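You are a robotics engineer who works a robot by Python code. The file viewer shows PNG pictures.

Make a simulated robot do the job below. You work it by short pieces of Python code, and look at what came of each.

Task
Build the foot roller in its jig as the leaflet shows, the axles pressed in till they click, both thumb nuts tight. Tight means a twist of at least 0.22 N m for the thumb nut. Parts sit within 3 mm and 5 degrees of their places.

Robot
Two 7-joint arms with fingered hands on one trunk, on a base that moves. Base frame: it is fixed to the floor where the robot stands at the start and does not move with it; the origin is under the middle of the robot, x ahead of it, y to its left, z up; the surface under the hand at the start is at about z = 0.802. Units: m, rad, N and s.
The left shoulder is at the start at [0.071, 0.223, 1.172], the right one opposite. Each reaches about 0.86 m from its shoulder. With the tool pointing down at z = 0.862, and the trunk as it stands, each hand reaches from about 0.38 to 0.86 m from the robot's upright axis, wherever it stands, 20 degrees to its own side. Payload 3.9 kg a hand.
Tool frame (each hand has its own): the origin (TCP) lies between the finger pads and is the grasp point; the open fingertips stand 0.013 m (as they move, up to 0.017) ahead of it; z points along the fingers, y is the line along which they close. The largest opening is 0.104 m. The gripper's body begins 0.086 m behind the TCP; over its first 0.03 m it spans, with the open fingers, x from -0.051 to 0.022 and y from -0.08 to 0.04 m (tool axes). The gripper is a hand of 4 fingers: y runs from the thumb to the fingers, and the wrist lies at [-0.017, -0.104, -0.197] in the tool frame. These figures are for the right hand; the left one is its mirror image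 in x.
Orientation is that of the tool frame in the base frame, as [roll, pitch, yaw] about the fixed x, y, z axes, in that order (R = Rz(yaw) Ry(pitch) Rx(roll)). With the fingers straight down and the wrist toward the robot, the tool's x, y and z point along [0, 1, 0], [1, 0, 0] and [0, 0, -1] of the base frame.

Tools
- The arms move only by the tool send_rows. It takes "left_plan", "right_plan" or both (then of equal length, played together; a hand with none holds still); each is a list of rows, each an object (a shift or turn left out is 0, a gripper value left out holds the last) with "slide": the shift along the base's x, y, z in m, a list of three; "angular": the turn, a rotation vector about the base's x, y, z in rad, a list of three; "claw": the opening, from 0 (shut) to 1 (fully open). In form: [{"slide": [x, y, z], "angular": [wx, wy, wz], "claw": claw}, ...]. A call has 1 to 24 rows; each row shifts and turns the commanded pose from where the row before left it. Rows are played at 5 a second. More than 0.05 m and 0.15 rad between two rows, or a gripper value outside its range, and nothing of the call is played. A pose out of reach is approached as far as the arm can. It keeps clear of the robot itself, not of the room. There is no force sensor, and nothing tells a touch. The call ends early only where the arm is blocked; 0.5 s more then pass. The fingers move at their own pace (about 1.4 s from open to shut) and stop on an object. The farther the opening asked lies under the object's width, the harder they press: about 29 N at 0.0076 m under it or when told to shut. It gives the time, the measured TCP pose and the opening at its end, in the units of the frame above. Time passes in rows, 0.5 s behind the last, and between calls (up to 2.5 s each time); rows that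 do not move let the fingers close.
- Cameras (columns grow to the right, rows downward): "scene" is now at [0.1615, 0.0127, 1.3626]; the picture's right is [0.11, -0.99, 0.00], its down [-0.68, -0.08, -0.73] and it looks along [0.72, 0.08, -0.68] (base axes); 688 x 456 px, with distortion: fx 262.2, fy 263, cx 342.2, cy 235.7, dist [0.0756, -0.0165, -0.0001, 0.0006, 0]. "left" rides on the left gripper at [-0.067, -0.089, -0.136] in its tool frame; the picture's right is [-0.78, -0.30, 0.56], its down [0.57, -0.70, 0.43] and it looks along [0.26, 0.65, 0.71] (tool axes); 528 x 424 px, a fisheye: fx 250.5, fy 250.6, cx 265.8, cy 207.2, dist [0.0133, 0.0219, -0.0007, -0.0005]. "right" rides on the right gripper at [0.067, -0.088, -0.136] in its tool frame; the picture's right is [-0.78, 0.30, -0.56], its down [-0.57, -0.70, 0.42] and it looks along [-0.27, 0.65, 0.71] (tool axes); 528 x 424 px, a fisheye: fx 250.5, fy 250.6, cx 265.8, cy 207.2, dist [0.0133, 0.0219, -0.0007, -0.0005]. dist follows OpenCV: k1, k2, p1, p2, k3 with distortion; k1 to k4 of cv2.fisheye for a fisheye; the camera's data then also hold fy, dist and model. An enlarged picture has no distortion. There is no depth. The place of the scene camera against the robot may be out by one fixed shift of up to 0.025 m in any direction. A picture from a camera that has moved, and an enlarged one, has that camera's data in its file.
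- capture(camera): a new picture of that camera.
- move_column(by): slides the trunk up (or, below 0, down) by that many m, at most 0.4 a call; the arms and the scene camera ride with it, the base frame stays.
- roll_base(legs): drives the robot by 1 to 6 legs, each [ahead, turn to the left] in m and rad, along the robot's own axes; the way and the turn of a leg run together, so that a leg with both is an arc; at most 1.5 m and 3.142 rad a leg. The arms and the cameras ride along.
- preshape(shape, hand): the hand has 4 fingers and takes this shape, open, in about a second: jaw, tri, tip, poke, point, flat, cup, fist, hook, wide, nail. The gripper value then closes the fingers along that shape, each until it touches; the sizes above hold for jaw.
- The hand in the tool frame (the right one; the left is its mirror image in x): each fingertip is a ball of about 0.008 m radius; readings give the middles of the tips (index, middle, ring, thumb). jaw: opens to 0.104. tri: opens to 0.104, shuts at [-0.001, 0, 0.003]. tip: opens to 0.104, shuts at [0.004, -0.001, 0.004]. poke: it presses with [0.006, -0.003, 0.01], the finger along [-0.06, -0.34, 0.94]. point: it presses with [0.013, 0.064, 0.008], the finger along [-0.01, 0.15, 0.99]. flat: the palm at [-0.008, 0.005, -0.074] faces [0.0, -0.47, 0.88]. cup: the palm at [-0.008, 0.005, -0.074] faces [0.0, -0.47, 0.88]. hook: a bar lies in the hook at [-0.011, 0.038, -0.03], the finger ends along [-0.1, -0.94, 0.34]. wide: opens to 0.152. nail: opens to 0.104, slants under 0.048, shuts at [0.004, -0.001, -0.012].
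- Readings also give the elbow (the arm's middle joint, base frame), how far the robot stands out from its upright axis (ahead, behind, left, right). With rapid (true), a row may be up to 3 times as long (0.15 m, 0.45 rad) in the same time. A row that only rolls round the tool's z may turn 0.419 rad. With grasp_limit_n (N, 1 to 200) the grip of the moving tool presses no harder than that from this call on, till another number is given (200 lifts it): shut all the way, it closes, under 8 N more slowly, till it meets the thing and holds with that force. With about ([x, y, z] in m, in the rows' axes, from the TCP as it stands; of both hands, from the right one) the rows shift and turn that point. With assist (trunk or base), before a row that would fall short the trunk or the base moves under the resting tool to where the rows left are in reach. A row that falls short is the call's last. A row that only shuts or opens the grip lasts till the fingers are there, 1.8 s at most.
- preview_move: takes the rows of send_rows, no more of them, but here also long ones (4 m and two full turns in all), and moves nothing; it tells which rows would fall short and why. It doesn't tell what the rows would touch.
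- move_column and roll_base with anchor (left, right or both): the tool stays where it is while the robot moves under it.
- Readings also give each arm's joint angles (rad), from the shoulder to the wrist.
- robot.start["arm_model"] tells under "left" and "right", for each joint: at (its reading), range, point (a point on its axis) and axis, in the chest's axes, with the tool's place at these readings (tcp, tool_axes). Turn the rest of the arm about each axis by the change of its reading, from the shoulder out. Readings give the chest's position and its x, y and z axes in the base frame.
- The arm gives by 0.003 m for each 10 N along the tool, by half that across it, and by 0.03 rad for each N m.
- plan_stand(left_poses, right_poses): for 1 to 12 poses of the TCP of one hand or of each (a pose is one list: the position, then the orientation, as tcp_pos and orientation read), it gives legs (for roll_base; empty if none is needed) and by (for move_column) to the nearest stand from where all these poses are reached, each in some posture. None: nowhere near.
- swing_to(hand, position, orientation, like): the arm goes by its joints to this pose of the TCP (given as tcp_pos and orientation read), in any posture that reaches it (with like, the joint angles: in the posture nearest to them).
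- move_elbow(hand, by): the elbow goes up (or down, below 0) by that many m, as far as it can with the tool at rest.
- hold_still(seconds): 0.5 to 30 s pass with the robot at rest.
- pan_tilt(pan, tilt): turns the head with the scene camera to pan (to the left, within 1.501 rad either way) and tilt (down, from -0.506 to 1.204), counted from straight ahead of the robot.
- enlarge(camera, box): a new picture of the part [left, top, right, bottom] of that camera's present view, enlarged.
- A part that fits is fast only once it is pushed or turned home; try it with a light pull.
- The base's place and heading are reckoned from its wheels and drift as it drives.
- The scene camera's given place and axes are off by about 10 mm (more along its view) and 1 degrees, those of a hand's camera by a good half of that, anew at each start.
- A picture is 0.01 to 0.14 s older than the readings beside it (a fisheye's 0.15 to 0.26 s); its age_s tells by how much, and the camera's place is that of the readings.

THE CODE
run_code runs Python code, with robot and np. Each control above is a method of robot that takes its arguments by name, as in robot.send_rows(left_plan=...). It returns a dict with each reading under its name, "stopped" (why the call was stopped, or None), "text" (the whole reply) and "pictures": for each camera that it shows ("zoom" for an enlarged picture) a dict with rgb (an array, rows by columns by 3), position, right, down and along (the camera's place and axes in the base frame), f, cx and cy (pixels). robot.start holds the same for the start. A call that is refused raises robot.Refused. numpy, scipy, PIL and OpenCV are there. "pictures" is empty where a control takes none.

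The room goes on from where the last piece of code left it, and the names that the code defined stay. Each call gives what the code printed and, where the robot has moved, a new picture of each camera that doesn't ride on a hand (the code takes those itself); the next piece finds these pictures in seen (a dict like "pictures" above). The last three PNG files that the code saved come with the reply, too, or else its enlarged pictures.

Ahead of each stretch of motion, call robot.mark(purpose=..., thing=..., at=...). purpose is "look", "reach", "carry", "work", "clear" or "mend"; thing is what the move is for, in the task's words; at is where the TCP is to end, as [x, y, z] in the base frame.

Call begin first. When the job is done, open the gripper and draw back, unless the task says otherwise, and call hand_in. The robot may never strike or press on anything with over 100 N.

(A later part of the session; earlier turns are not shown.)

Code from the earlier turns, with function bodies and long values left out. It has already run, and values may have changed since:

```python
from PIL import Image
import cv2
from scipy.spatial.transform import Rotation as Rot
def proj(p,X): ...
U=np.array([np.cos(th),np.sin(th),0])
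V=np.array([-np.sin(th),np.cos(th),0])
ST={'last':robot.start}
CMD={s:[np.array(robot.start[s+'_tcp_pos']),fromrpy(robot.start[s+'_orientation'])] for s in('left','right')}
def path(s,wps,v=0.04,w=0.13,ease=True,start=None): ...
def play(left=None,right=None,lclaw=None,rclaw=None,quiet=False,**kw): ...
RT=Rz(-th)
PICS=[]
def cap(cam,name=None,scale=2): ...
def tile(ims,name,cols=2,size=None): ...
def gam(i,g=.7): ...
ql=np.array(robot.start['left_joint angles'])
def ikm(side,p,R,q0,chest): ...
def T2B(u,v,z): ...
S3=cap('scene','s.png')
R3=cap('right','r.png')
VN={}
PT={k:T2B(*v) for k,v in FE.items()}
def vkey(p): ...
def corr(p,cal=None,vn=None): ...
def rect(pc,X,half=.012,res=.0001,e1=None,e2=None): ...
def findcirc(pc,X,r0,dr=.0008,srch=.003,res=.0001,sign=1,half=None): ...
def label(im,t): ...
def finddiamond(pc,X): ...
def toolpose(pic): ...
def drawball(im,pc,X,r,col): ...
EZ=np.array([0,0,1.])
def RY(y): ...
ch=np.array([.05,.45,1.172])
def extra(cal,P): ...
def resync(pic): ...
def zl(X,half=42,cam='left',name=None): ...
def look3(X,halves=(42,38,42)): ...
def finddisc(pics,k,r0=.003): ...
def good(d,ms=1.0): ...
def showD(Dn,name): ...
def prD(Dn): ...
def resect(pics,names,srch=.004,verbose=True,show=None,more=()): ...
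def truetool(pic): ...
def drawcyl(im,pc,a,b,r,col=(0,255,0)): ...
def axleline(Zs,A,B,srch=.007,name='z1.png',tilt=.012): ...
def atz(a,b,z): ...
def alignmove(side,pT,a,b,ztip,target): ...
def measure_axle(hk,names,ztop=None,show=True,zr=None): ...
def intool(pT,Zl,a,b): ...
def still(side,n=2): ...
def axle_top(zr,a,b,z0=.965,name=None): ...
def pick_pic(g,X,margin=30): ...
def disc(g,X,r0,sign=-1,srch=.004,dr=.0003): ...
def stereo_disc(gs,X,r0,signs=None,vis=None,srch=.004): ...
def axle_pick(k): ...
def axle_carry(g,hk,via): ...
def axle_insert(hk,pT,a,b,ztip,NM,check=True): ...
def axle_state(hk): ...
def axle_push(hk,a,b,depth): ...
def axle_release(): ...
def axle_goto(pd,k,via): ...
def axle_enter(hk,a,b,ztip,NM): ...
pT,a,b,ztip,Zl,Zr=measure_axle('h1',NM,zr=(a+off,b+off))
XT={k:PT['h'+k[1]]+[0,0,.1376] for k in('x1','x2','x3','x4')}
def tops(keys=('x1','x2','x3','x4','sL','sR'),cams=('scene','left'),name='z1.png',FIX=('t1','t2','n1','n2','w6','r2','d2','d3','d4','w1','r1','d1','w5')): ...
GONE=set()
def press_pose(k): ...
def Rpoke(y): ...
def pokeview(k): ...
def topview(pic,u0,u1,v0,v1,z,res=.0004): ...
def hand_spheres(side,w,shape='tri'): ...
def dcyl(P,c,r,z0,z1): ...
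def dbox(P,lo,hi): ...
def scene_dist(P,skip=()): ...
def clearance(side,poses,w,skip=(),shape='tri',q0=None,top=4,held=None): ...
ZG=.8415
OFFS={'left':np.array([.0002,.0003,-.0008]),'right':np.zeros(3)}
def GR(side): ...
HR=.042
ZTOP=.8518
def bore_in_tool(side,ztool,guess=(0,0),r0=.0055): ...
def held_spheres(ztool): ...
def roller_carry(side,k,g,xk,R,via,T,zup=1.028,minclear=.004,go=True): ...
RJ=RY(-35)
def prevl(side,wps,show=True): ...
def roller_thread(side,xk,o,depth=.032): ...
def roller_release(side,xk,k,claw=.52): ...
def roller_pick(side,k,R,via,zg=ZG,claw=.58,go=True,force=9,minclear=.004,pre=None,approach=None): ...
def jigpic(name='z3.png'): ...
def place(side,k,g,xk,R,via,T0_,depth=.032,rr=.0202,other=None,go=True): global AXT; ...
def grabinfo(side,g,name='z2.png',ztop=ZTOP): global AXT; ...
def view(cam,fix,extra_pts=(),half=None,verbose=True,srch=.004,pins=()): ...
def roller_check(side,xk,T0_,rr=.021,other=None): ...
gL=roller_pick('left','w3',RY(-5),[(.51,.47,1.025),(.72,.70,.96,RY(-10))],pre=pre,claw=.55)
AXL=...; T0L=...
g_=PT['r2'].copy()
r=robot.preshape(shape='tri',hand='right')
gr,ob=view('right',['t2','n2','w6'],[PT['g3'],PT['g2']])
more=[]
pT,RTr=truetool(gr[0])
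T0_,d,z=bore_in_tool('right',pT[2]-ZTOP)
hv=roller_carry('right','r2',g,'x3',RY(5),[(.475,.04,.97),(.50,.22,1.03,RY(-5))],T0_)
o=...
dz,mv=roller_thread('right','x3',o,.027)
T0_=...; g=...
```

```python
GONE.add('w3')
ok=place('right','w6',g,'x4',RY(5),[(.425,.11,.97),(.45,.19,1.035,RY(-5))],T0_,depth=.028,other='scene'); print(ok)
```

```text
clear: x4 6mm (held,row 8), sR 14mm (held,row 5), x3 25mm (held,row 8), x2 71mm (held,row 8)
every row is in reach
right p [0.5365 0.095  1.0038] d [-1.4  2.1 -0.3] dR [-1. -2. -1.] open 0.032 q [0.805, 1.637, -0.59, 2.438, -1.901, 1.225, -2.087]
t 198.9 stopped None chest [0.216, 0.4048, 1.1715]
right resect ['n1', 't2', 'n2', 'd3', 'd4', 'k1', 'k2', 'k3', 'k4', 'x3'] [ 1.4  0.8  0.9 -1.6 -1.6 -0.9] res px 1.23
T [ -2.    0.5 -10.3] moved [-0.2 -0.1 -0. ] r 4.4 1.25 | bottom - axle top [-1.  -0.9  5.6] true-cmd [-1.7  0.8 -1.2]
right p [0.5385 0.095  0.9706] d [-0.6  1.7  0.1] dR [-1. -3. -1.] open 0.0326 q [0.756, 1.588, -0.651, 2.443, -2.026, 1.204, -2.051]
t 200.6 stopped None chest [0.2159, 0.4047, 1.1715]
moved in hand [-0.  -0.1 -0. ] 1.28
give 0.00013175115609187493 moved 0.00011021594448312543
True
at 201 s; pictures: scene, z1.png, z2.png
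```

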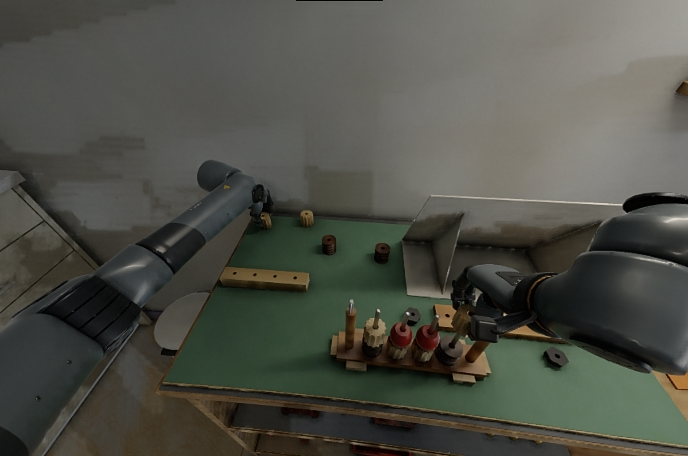

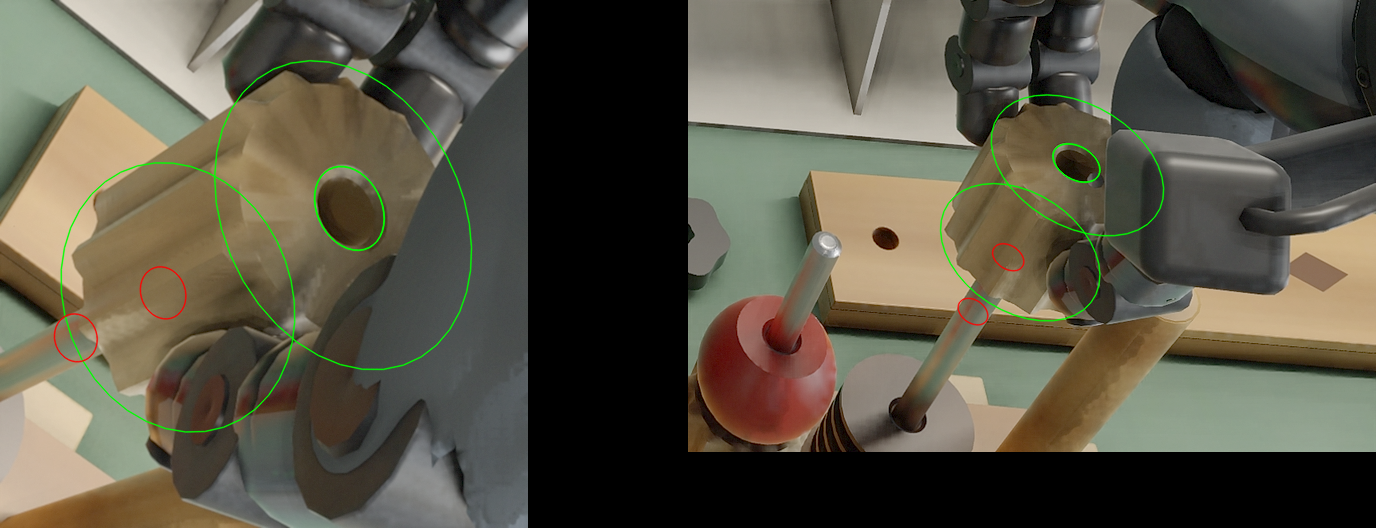

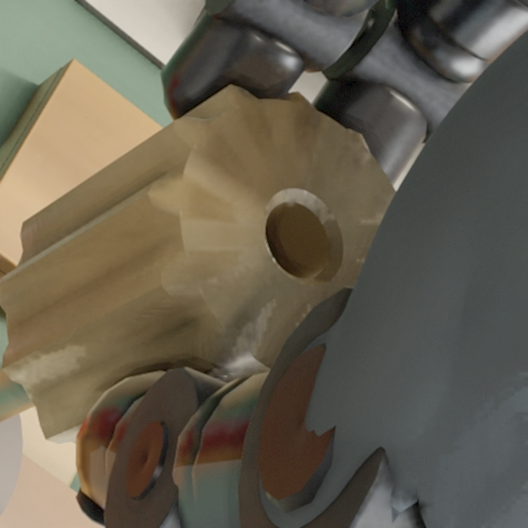

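```python
def roller_carry(side,k,g,xk,R,via,T,zup=1.028,minclear=.004,go=True,also=None):
    ztool=T[2]; hv=XT[xk]+[0,0,.006+HR]-R@T-OFFS[side]; R0_=CMD[side][1]; p0=CMD[side][0]
    wps=[(p0+[0,0,.05],R0_)]+[(T2B(*x[:3]),(x[3] if len(x)>3 else None)) for x in via]+[(np.r_[hv[:2],zup]+.008*U,R),(hv,R)]
    pp=[(p0+[0,0,.008],R0_)]; pp+=path(side,wps,v=.042,w=.14,start=pp[0],ease=False); pp=pp[:-1]+[(hv+[0,0,.008],R),(hv,R),(hv,R),(hv,R)]
    GONE.add(k); m=clearance(side,pp[2:],.04,skip=(),held=held_spheres(ztool)); t=prevl(side,wps+[(hv-[0,0,.045],R)])
    if not go or m<minclear or 'every row' not in t: print('NOT PLAYED'); return None
    robot.mark(purpose='carry',thing={'w':'ribbed roller','d':'grooved roller','r':'red roller'}[k[0]],at=(hv-[0,0,.04]).tolist())
    play(**{side:pp},**(also or {})); return hv
pre=roller_release('right','x4','w6')
wait=T2B(.515,.065,.96)
pr=pre[0][2:]+path('right',[(T2B(.475,.24,1.035),None),(T2B(.50,.13,1.02),RY(0)),(wait,RY(0))],start=pre[0][-1],ease=False,v=.04)
m=clearance('right',pr,.055); t=prevl('right',pr[::3]+[pr[-1]])
assert m>.004 and 'every row' in t
play(right=pre[0][:2],rclaw=pre[1][:2],quiet=True)
AXT=AXL
hv=roller_carry('left','w3',gL,'x3',RJ,[(.72,.68,.96),(.53,.42,1.03,RJ)],T0L,also=dict(right=pr,rclaw=.6))
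if hv is not None: o=roller_check('left','x3',T0L,other='scene')
```

```text
clear: x4 24mm (tip,row 0), sR 36mm (ring,row 0), x3 38mm (tip,row 0), stand 77mm (palm,row 8)
every row is in reach
  clear: x3 6mm (held,row 15), x4 26mm (held,row 15), x2 29mm (held,row 15), x1 54mm (held,row 12)
every row is in reach
left p [0.5533 0.1388 1.0019] d [ 0.8  3.3 -1.9] dR [-2.  2.  5.] open 0.0268 q [0.955, 0.38, -1.012, 2.236, 0.585, -1.717, 1.035]
right p [ 0.502  -0.1304  0.9594] d [ 0.2  2.3 -0.6] dR [0. 1. 0.] open 0.061 q [0.585, 2.135, -0.944, 2.049, -1.388, 0.469, -2.866]
t 206.3 stopped None chest [0.2153, 0.4034, 1.1724]
left resect ['t1', 't2', 'n2', 'd3', 'k1', 'k2', 'k3', 'sR'] [ 1.7 -0.7  0.4 -1.3 -2.6 -1.9] res px 0.68
T [  2.3   2.  -10.3] moved [ 0.4  0.8 -0. ] r 4.5 1.38 | bottom - axle top [ 0.6 -0.2  5. ] true-cmd [-0.2  1.1 -1.5]
at 206 s; pictures: scene, z1.png
```

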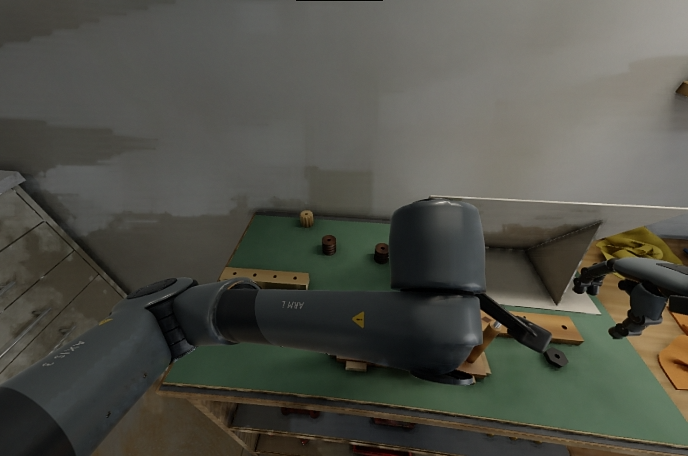

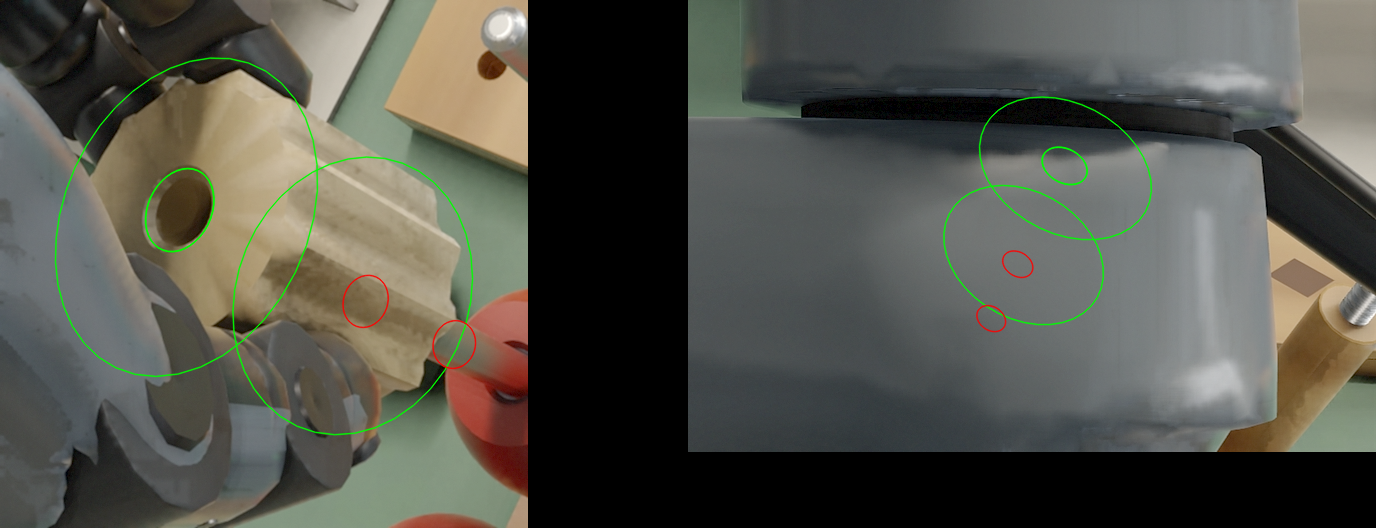

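```python
dz,mv=roller_thread('left','x3',o,.032); print(dz,mv)
def RYT(y,t):
    R=RY(y); return R@Rot.from_euler('x',np.deg2rad(t)).as_matrix()
for y,t in((-25,0),(-25,-8),(-40,0),(-40,-6),(-50,0),(0,-10),(25,0),(40,0)):
    R=RYT(y,t); g_=PT['w4'].copy(); g_[2]=ZG; q,e=ikm('left',RT@g_,RT@R,ql,ch)
    print(y,t,(RT@R)[:,2].round(2),f'ik {e*1000:.0f}mm q4 {q[3]:.2f}',end=''); clearance('left',[(g_,R),(g_+[0,0,.05],R)],.052,skip=('w4',),q0=q,top=2)
```

```text
left p [0.5531 0.1395 0.9651] d [ 1.1  3.6 -1.7] dR [-4.  3.  8.] open 0.0259 q [0.908, 0.415, -1.096, 2.225, 0.513, -1.634, 1.049]
t 208.0 stopped None chest [0.2154, 0.4035, 1.1722]
moved in hand [-0.6  0.   0. ] 1.38
-0.0017401457394399245 0.0005746812445477224
-25 0 [ 0.  0. -1.] ik 0mm q4 0.63  clear: wall -0mm (finger,row 0), mat 20mm (tip,row 0)
-25 -8 [ 0.13 -0.06 -0.99] ik 0mm q4 0.87  clear: wall 5mm (finger,row 0), mat 16mm (tip,row 0)
-40 0 [ 0.  0. -1.] ik 5mm q4 0.37  clear: wall -1mm (palm,row 0), mat 20mm (tip,row 0)
-40 -6 [ 0.08 -0.07 -0.99] ik 0mm q4 0.49  clear: wall 7mm (palm,row 0), mat 17mm (tip,row 0)
-50 0 [ 0.  0. -1.] ik 12mm q4 0.36  clear: wall -1mm (palm,row 0), mat 20mm (tip,row 0)
0 -10 [ 0.17  0.   -0.98] ik 0mm q4 1.00  clear: wall 7mm (finger,row 0), mat 15mm (tip,row 0)
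25 0 [ 0.  0. -1.] ik 0mm q4 0.69  clear: wall 0mm (finger,row 0), mat 20mm (tip,row 0)
40 0 [ 0.  0. -1.] ik 0mm q4 0.53  clear: wall 4mm (finger,row 0), mat 20mm (tip,row 0)
at 208 s; pictures: scene, z2.png
```

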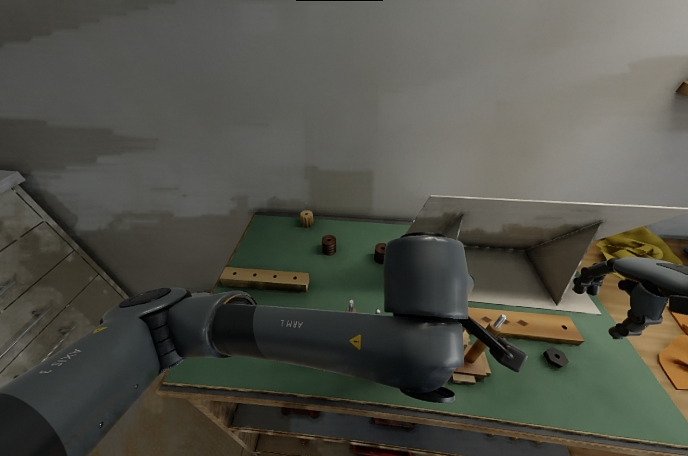

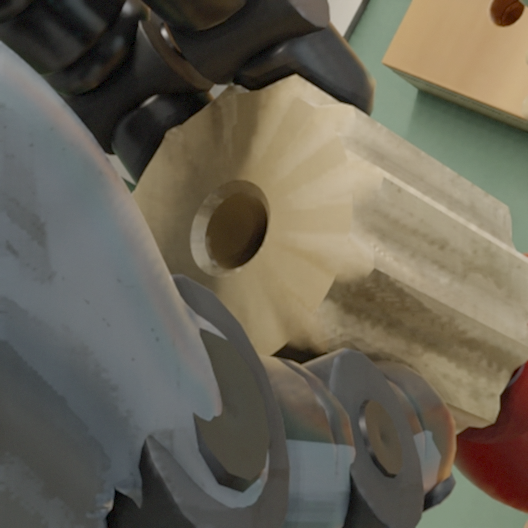

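```python
gs,_=view('scene',['n2','t2','d3','d4','k1','k2','k3','k4','w4'],verbose=False)
gr,_=view('right',['n2','t2','t1']); pT,RTr=truetool(gr[0])
z=zl(pT+[0,0,.04],55,'scene'); im=cv2.resize(gam(z,.55),None,fx=2,fy=2,interpolation=cv2.INTER_CUBIC); pc=corr(z); pc.update(f=pc['f']*2,cx=pc['cx']*2+.5,cy=pc['cy']*2+.5)
P,r_,tag=hand_spheres('right',.061)
for X,rr,t_ in zip(P@RTr.T+pT,r_,tag):
    if t_ in('finger','tip','thumb','palm'): drawball(im,pc,X,rr,{'finger':(0,255,0),'tip':(255,0,0),'thumb':(255,255,0),'palm':(0,128,255)}[t_])
Image.fromarray(im).save('z1.png')
for y,t in((-40,6),(-40,9),(-50,8),(-60,10),(-60,12)):
    R=Rot.from_rotvec(-V*np.deg2rad(t)).as_matrix()@RY(y); g_=PT['w4'].copy(); g_[2]=ZG; q,e=ikm('left',RT@g_,RT@R,ql,ch)
    print(y,t,(RT@R)[:,2].round(2),'pinch slope',np.degrees(R[2,1]).round(1),f'ik {e*1000:.0f}mm q4 {q[3]:.2f}',end=''); clearance('left',[(g_,R),(g_+[0,0,.05],R)],.052,skip=('w4',),q0=q,top=2)
```

```text
right resect ['n2', 't2', 't1'] [-0.1 -0.2  0.7  0.4  0.  -0.4] res px 0.11
-40 6 [ 0.1  -0.   -0.99] pinch slope 4.6 ik 0mm q4 0.63  clear: wall 8mm (finger,row 0), mat 18mm (tip,row 0)
-40 9 [ 0.16 -0.   -0.99] pinch slope 6.9 ik 0mm q4 0.77  clear: wall 10mm (finger,row 0), mat 17mm (tip,row 0)
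-50 8 [ 0.14 -0.   -0.99] pinch slope 5.1 ik 0mm q4 0.39  clear: wall 12mm (palm,row 0), mat 18mm (tip,row 0)
-60 10 [ 0.17 -0.   -0.98] pinch slope 5.0 ik 6mm q4 0.36  clear: wall 15mm (ring,row 0), mat 18mm (tip,row 0)
-60 12 [ 0.21  0.   -0.98] pinch slope 6.0 ik 3mm q4 0.37  clear: wall 17mm (ring,row 0), mat 17mm (tip,row 0)
at 208 s; pictures: z1.png
```

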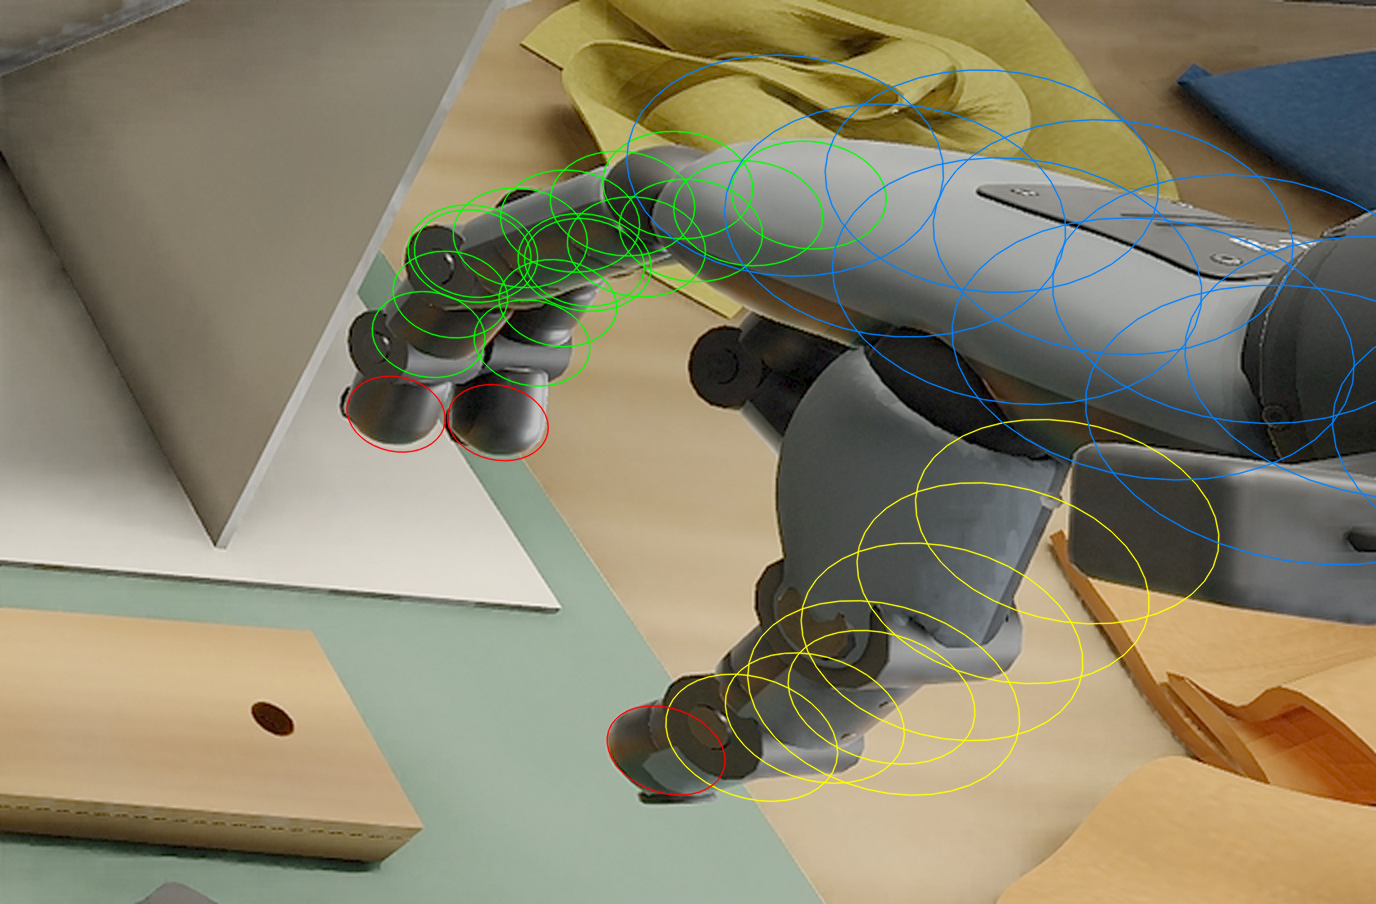

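```python
R4=Rot.from_rotvec(-V*np.deg2rad(8)).as_matrix()@RY(-42)
OFFS['left']=np.array([-.0002,.0011,-.0009])
pre=roller_release('left','x3','w3',claw=.5)
g=roller_pick('left','w4',R4,[(.52,.385,1.025),(.74,.57,.96,R4)],pre=pre,claw=.5,approach=-.012*U)
jigpic()
if g is not None: T0_,ok=grabinfo('left',g); print(ok)
```

```text
clear: wall 10mm (finger,row 13), mat 18mm (tip,row 14), x2 38mm (tip,row 0), stand 53mm (finger,row 2)
every row is in reach
left p [1.021  0.2768 0.8396] d [ 1.8  2.2 -2.7] dR [-0.  4.  2.] open 0.0315 q [1.052, 0.466, -0.66, 0.717, 1.243, -0.84, -0.6]
t 215.0 stopped None chest [0.2155, 0.4036, 1.1722]
[[-0.0085, 0.0234, 0.0033], [0.0111, 0.0228, 0.004], [0.0299, -0.0074, -0.0582], [0.0, -0.0264, 0.0033]]
bore in tool [ 3.5  4.1 -9.7] 4.6 1.34 elbow [0.3997 0.7387 1.0732]
False
at 215 s; pictures: scene, z3.png, z2.png
```

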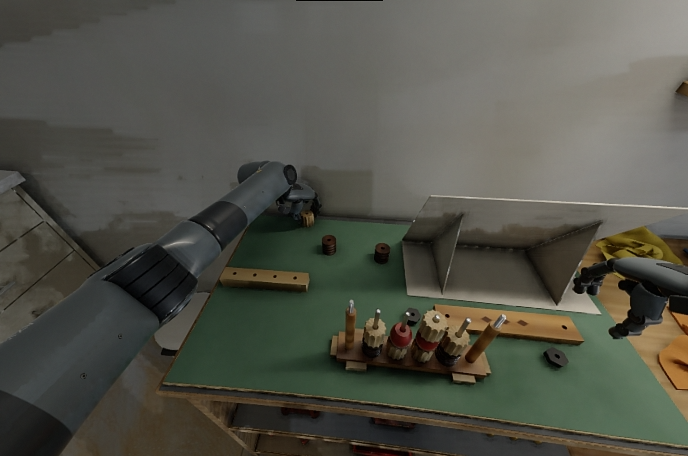

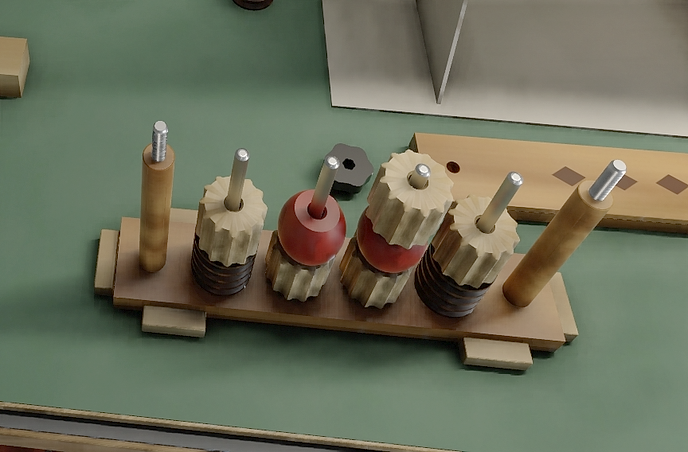

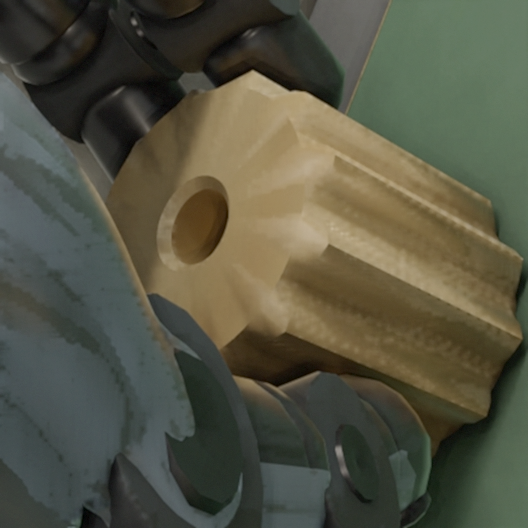

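```python
gl,_=view('left',['d3','d4','k1','k2','k3','n1','t1']); pT,RTl=truetool(gl[0]); print('true-cmd',((pT-CMD['left'][0])*1000).round(1))
T0_,d,z=bore_in_tool('left',pT[2]-ZTOP,(.002,.003)); print(T0_*1000,d['score'],'vs map',((pT+RTl@T0_-PT['w4'])@RT.T*1000).round(1))
AXT=RTl.T@-EZ
hv=roller_carry('left','w4',g,'x2',R4,[(.75,.58,.965),(.53,.43,1.03,R4)],T0_)
if hv is not None: o=roller_check('left','x2',T0_,rr=.0192,other='scene')
```

```text
left resect ['d3'] [ 0.6 -0.  -0.5  0.1  0.4  0.1] res px 0.07
true-cmd [-0.1  2.1 -1.5]
[  2.7582   3.1798 -10.9221] 1.332504460066452 vs map [1.8 0.2 1.7]
  clear: x2 6mm (held,row 13), x3 22mm (held,row 13), x1 27mm (held,row 13), wall 38mm (palm,row 0)
every row is in reach
left p [0.5733 0.1838 1.0019] d [ 3.   2.8 -1.2] dR [-0.  4.  3.] open 0.0304 q [0.855, 0.574, -1.005, 2.419, 0.506, -1.611, 0.876]
t 218.7 stopped None chest [0.2153, 0.4033, 1.1719]
left resect ['t2', 'n2', 'n1', 'k1', 'k2'] [-0.1 -0.3  0.5  1.4 -1.8 -2.6] res px 0.36
T [  2.7   2.8 -11. ] moved [-0.1 -0.4 -0. ] r 4.5 1.27 | bottom - axle top [1.3 0.7 5.7] true-cmd [ 1.4  1.1 -1.2]
at 219 s; pictures: scene, z1.png
```

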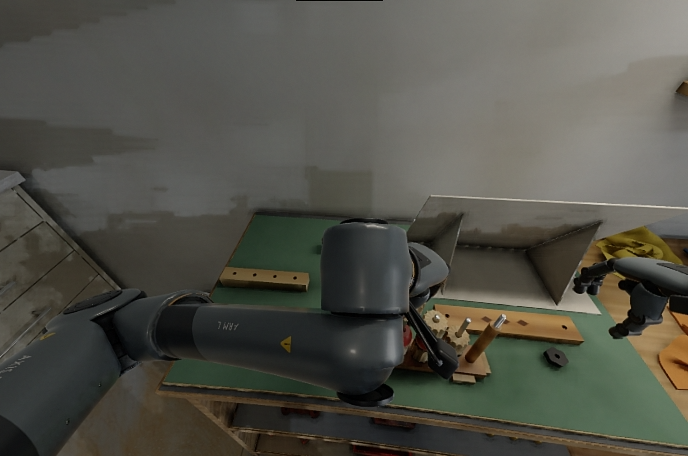

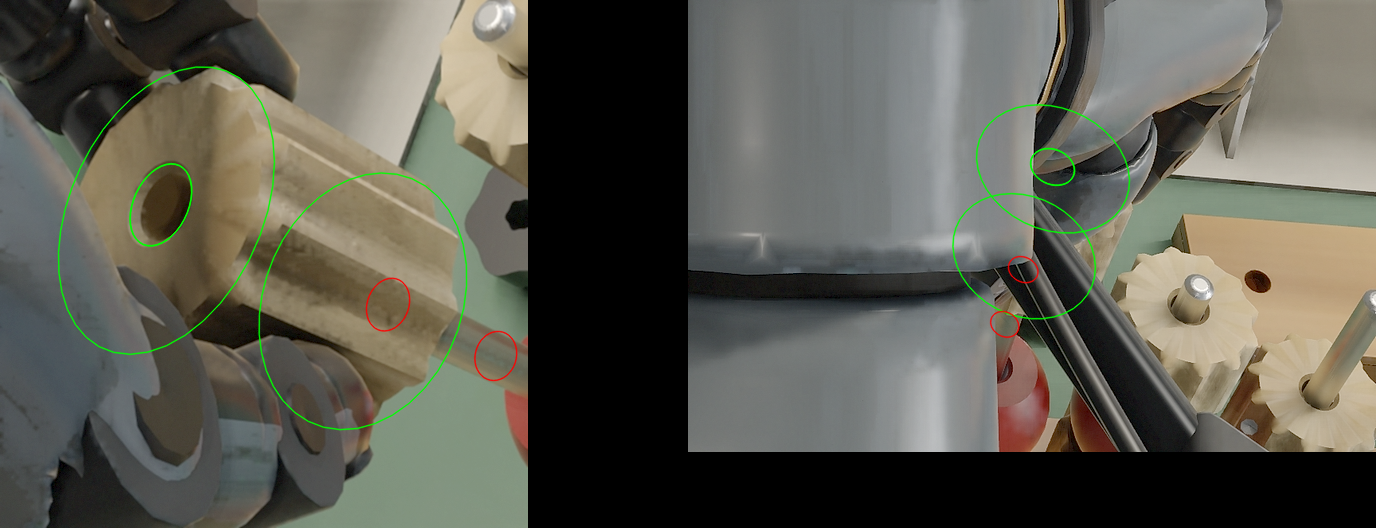

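```python
dz,mv=roller_thread('left','x2',o,.026); print(dz,mv)
if dz<.002 and mv<.002:
    OFFS['left']=np.array([.0002,.0012,-.001])
    pre=roller_release('left','x2','w4',claw=.5)
    g=roller_pick('left','d4',RY(-27),[(.52,.41,1.025),(.65,.44,.96,RY(-27))],pre=pre,claw=.54,approach=.006*V-.005*U)
    jigpic()
    if g is not None: T0_,ok=grabinfo('left',g); print(ok)
```

```text
left p [0.5705 0.1827 0.9692] d [ 1.7  1.9 -2.2] dR [-0.  4.  3.] open 0.0314 q [0.803, 0.592, -1.079, 2.4, 0.417, -1.545, 0.878]
t 220.3 stopped None chest [0.2156, 0.4036, 1.1719]
moved in hand [-1.  -0.5 -0.1] 1.19
-0.0022306143282803115 0.0011688122267322866
  clear: stand 18mm (finger,row 9), mat 21mm (tip,row 9), x1 37mm (tip,row 0), sL 47mm (tip,row 0)
every row is in reach
left p [0.8181 0.1071 0.8401] d [ 0.   1.6 -2.4] dR [-4.  1.  3.] open 0.0336 q [0.942, 0.354, -0.99, 1.326, 0.607, -1.038, 0.634]
t 226.4 stopped None chest [0.2153, 0.4036, 1.1724]
[[-0.0089, 0.0235, 0.0045], [0.0106, 0.0235, 0.0042], [0.0307, -0.0074, -0.0557], [0.0, -0.0269, 0.0025]]
bore in tool [  2.4   1.2 -10.3] 4.6 1.51 elbow [0.3839 0.7131 1.0284]
True
at 226 s; pictures: scene, z3.png, z2.png
```

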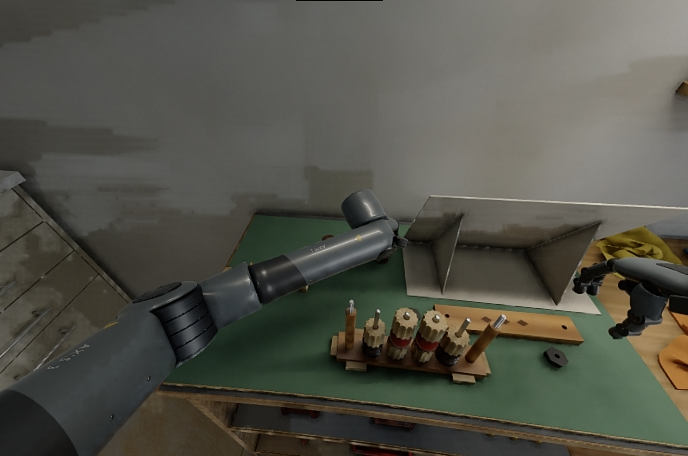

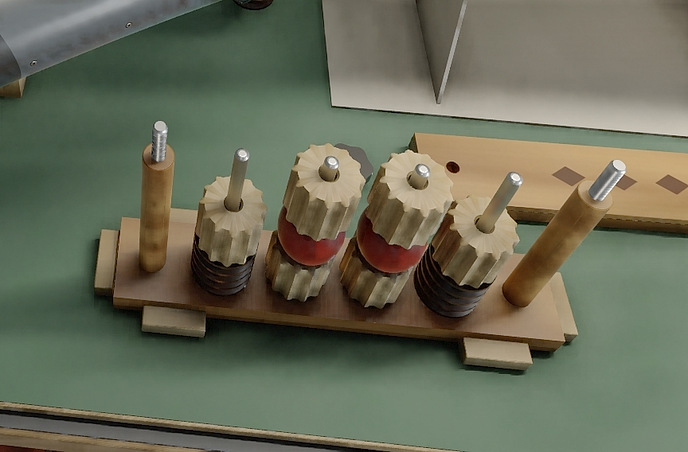

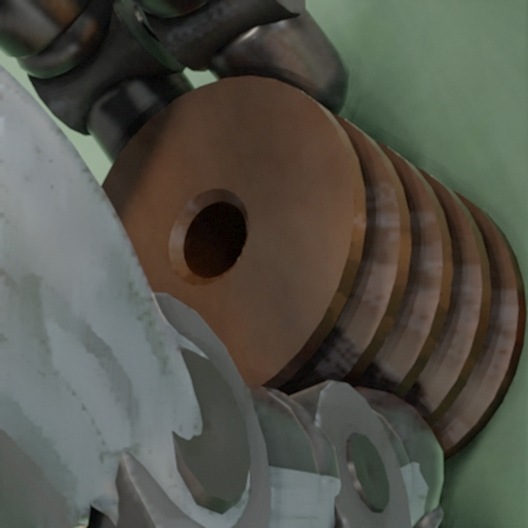

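```python
T0_,d,z=bore_in_tool('left',-.0112,(.002,.001))
ok=place('left','d4',g,'x4',RJ,[(.65,.44,.95),(.55,.40,1.025,RJ)],T0_,depth=.028,other='scene'); print(ok)
if ok:
    pre=roller_release('left','x4','d4',claw=.5)
    g=roller_pick('left','d3',RY(-25),[(.52,.36,1.025),(.66,.50,.97,RY(-25))],pre=pre)
    jigpic()
    if g is not None: T0_,ok=grabinfo('left',g); print(ok)
```

```text
clear: x4 7mm (held,row 10), sR 18mm (tip,row 10), x3 24mm (held,row 10), stand 36mm (finger,row 0)
every row is in reach
left p [0.5356 0.0915 1.0013] d [-0.4  1.5 -2.1] dR [-2.  7.  2.] open 0.0335 q [1.059, 0.271, -1.068, 2.089, 0.593, -1.677, 1.087]
t 229.5 stopped None chest [0.2153, 0.4034, 1.1722]
left resect ['t2', 'n2', 'k1', 'sR'] [ 2.  -1.3  0.2  0.7 -2.3 -2.9] res px 0.6
T [  2.3   2.  -11.2] moved [ 1.   2.2 -0. ] r 4.5 1.33 | bottom - axle top [ 2.3 -1.5  4.5] true-cmd [-0.1  0.5 -2.5]
LOOK FIRST
False
at 230 s; pictures: scene, z1.png
```

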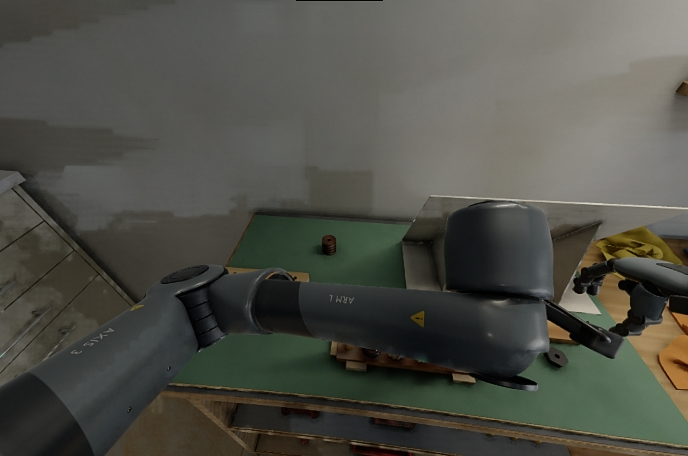

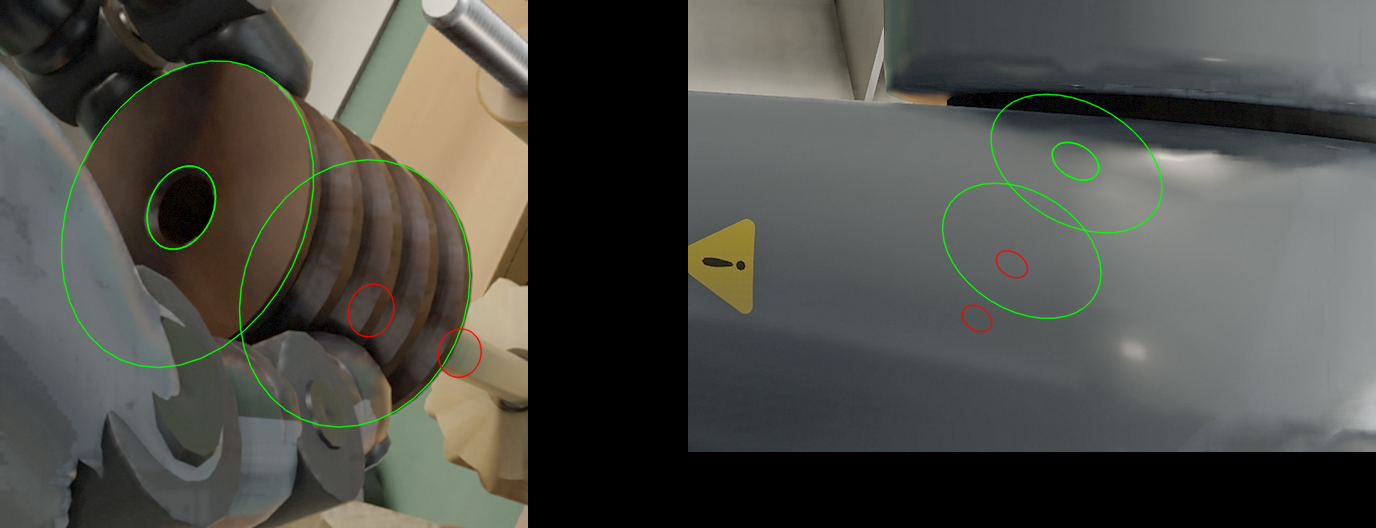

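```python
dz,mv=roller_thread('left','x4',ST['o'],.028); print(dz,mv)
if dz<.002 and mv<.002:
    OFFS['left']=np.array([0,.001,-.0015])
    pre=roller_release('left','x4','d4',claw=.5)
    g=roller_pick('left','d3',RY(-25),[(.52,.36,1.025),(.66,.50,.97,RY(-25))],pre=pre)
    jigpic()
    if g is not None: T0_,ok=grabinfo('left',g); print(ok)
```

```text
left p [0.5356 0.0944 0.97  ] d [ 1.2  2.2 -0.9] dR [-2.  7.  2.] open 0.0335 q [1.009, 0.29, -1.133, 2.087, 0.532, -1.623, 1.096]
t 231.0 stopped None chest [0.2154, 0.4036, 1.1722]
moved in hand [ 0.2 -0.1 -0. ] 1.3
-0.0008722419106753643 0.0002552115654464587
  clear: mat 21mm (tip,row 12), x3 37mm (tip,row 0), stand 39mm (finger,row 3), x2 47mm (tip,row 1)
every row is in reach
left p [0.8911 0.2375 0.8422] d [ 1.8  1.5 -0.8] dR [-4.  5. -1.] open 0.031 q [0.796, 0.62, -0.824, 1.463, 0.75, -1.012, 0.414]
t 238.3 stopped None chest [0.2153, 0.4036, 1.1721]
[[-0.0093, 0.0224, 0.0035], [0.0109, 0.0218, 0.0043], [0.0298, -0.0074, -0.0583], [0.0001, -0.0254, 0.0032]]
bore in tool [  0.9   1.9 -10.3] 4.6 1.43 elbow [0.3545 0.7949 1.0257]
True
at 238 s; pictures: scene, z3.png, z2.png
```

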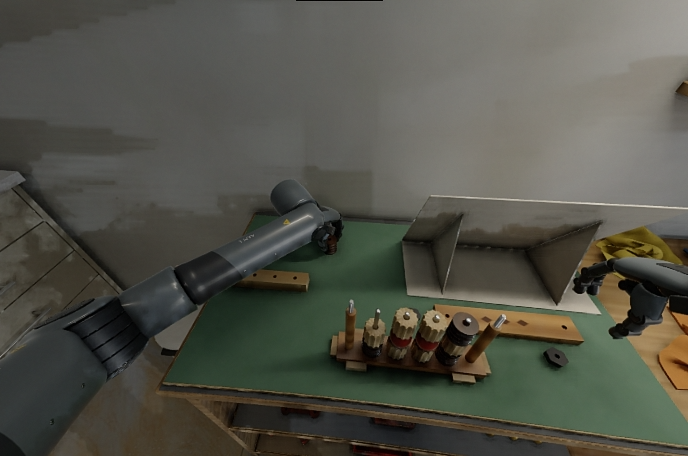

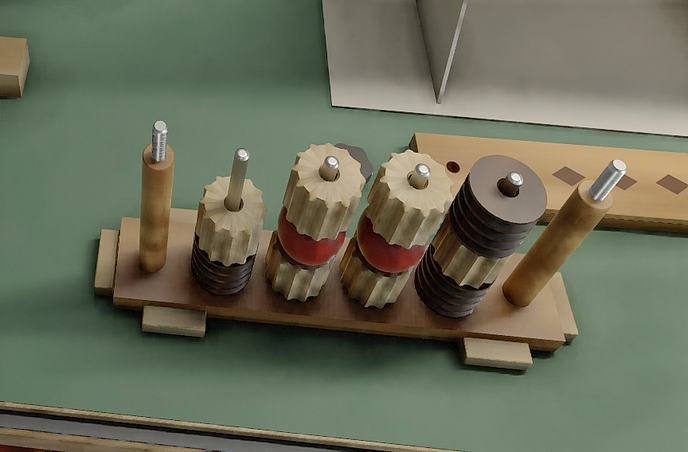

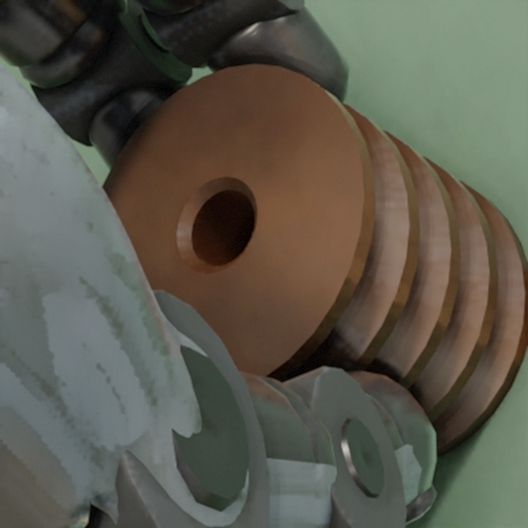

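```python
ok=place('left','d3',g,'x1',RY(-42),[(.66,.52,.97),(.53,.46,1.03,RY(-42))],T0_,depth=.026,other='scene'); print(ok)
```

```text
clear: x1 7mm (held,row 9), sL 21mm (held,row 9), x2 22mm (held,row 9), x3 59mm (held,row 9)
every row is in reach
left p [0.5893 0.2285 1.0026] d [ 0.8  2.6 -2.2] dR [-5.  4.  6.] open 0.0307 q [0.782, 0.719, -0.827, 2.48, 0.768, -1.585, 0.826]
t 241.2 stopped None chest [0.2161, 0.4059, 1.1706]
left resect ['n2', 'k1', 'k2', 'k3', 'x2'] [ 1.  -0.9  0.3  1.2 -2.7 -3.8] res px 0.81
T [ -0.1   0.8 -10.3] moved [-1.  -1.1  0. ] r 4.5 1.42 | bottom - axle top [-1.6 -1.   5.7] true-cmd [-0.4  0.3 -1.8]
left p [0.5912 0.2264 0.9712] d [ 0.8  0.2 -1.9] dR [-5.  4.  6.] open 0.0296 q [0.724, 0.735, -0.894, 2.461, 0.681, -1.515, 0.806]
t 242.8 stopped None chest [0.2161, 0.406, 1.1706]
moved in hand [ 0.9 -0.2 -0. ] 1.38
give -0.001904994312365016 moved 0.0008715285128371058
True
at 243 s; pictures: scene, z1.png, z2.png
```

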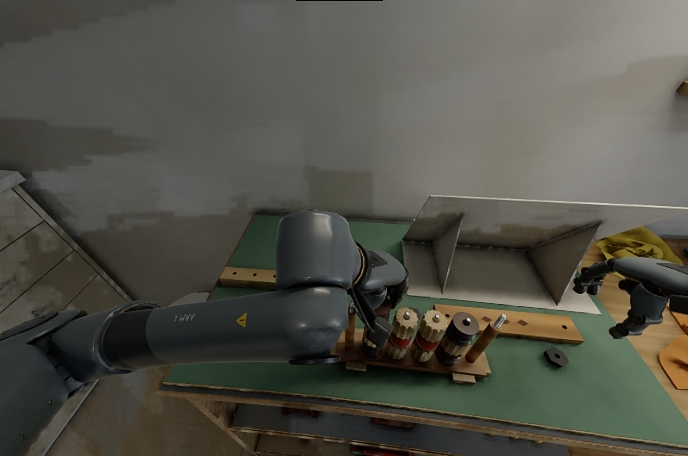

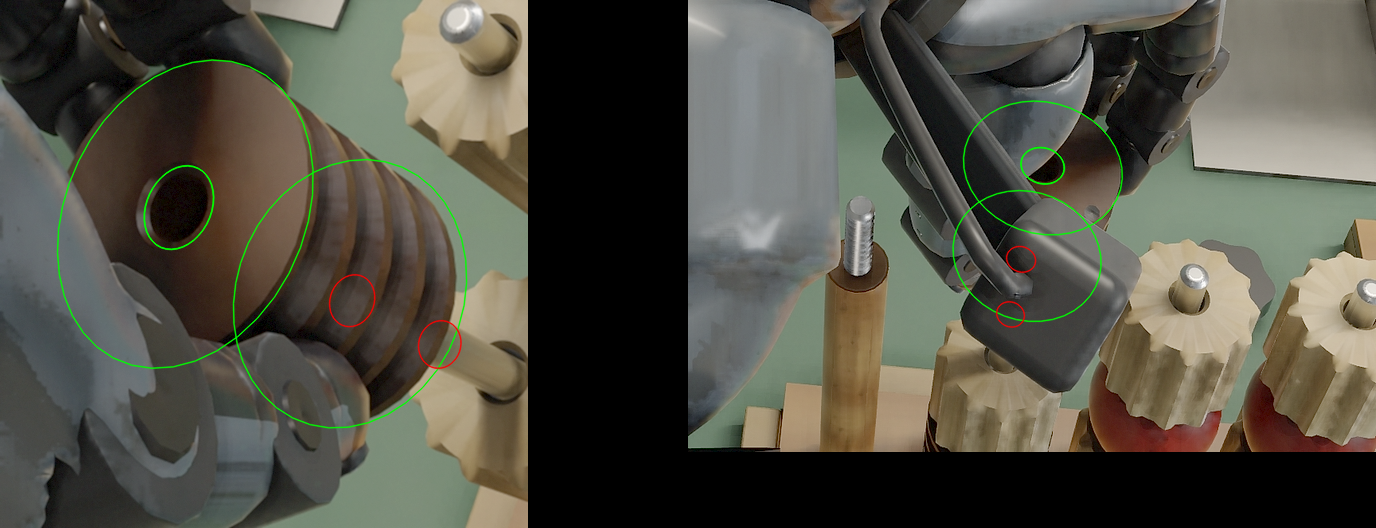

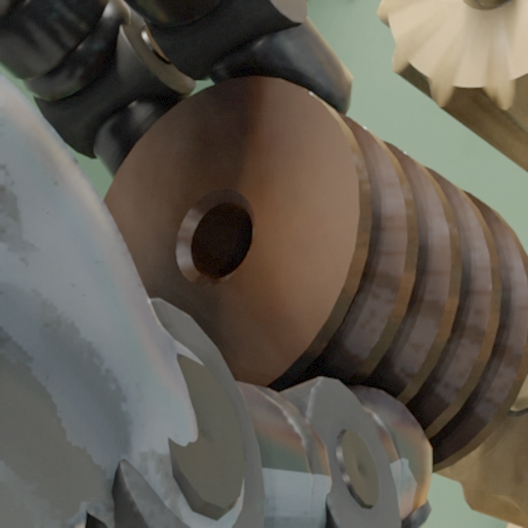

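```python
def bigrect(pic,X,half,res=.0001):
    im,_=rect(corr(pic),X,half,res); im=gam(im,.55).copy(); n=im.shape[0]//2
    for r_ in(.015,.02): cv2.circle(im,(n,n),int(r_/res),(0,255,0),1,cv2.LINE_AA)
    return im
ims=[]
for k in('n1','n2'):
    cs_=[p for p in PICS if 'model' not in p and vkey(p) in VN and p['stand']==1]
    sc=[]
    for p in cs_:
        pc=corr(p); px=proj(pc,PT[k]); H_,W_=p['rgb'].shape[:2]; d_=PT[k]-pc['position']
        if min(px[0],px[1],W_-px[0],H_-px[1])>110 and d_@pc['along']>0:
            sc.append((np.linalg.norm(d_)/(-d_[2]/np.linalg.norm(d_)),p))
    sc.sort(key=lambda t:t[0]); got=0; last=-1
    for s_,p in sc:
        d=findcirc(corr(p),PT[k],.0042,srch=.002)
        if d and good(d) and s_>last+.02: ims.append(label(bigrect(p,PT[k],.022),k+p['cam'])); got+=1; last=s_
        if got==3: break
tile(ims,'z1.png',cols=3)
a=topview(R3,.50,.60,-.02,.31,.8285,.00025); b=topview(S3,.50,.60,-.02,.31,.8285,.00025); tile([a,b],'z2.png',cols=1)
```

```text
Traceback (most recent call last):
  File "code103", line 17, in <module>
    if d and good(d) and s_>last+.02: ims.append(label(bigrect(p,PT[k],.022),k+p['cam'])); got+=1; last=s_
             ~~~~^^^
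  File "code43", line 3, in good
    k=d['k'][0]
      ~^^^^^
KeyError: 'k'
at 243 s; pictures: none, as the robot has not moved
```

```python
ims=[]
for k in('n1','n2'):
    cs_=[p for p in PICS if 'model' not in p and vkey(p) in VN and p.get('stand',1)==1]
    sc=[]
    for p in cs_:
        pc=corr(p); px=proj(pc,PT[k]); H_,W_=p['rgb'].shape[:2]; d_=PT[k]-pc['position']
        if min(px[0],px[1],W_-px[0],H_-px[1])>110 and d_@pc['along']>0:
            sc.append((np.linalg.norm(d_)/(-d_[2]/np.linalg.norm(d_)),p))
    sc.sort(key=lambda t:t[0]); got=0; last=-1
    for s_,p in sc:
        if s_<last+.03: continue
        d=findcirc(corr(p),PT[k],.0042,srch=.002)
        if d and good(dict(d,k=k)): ims.append(label(bigrect(p,PT[k],.022),k+p['cam'])); got+=1; last=s_
        if got==3: break
tile(ims,'z1.png',cols=3)
a=topview(R3,.50,.60,-.02,.31,.8285,.00025); b=topview(S3,.50,.60,-.02,.31,.8285,.00025); tile([a,b],'z2.png',cols=1)
```

```text
at 243 s; pictures: z1.png, z2.png
```

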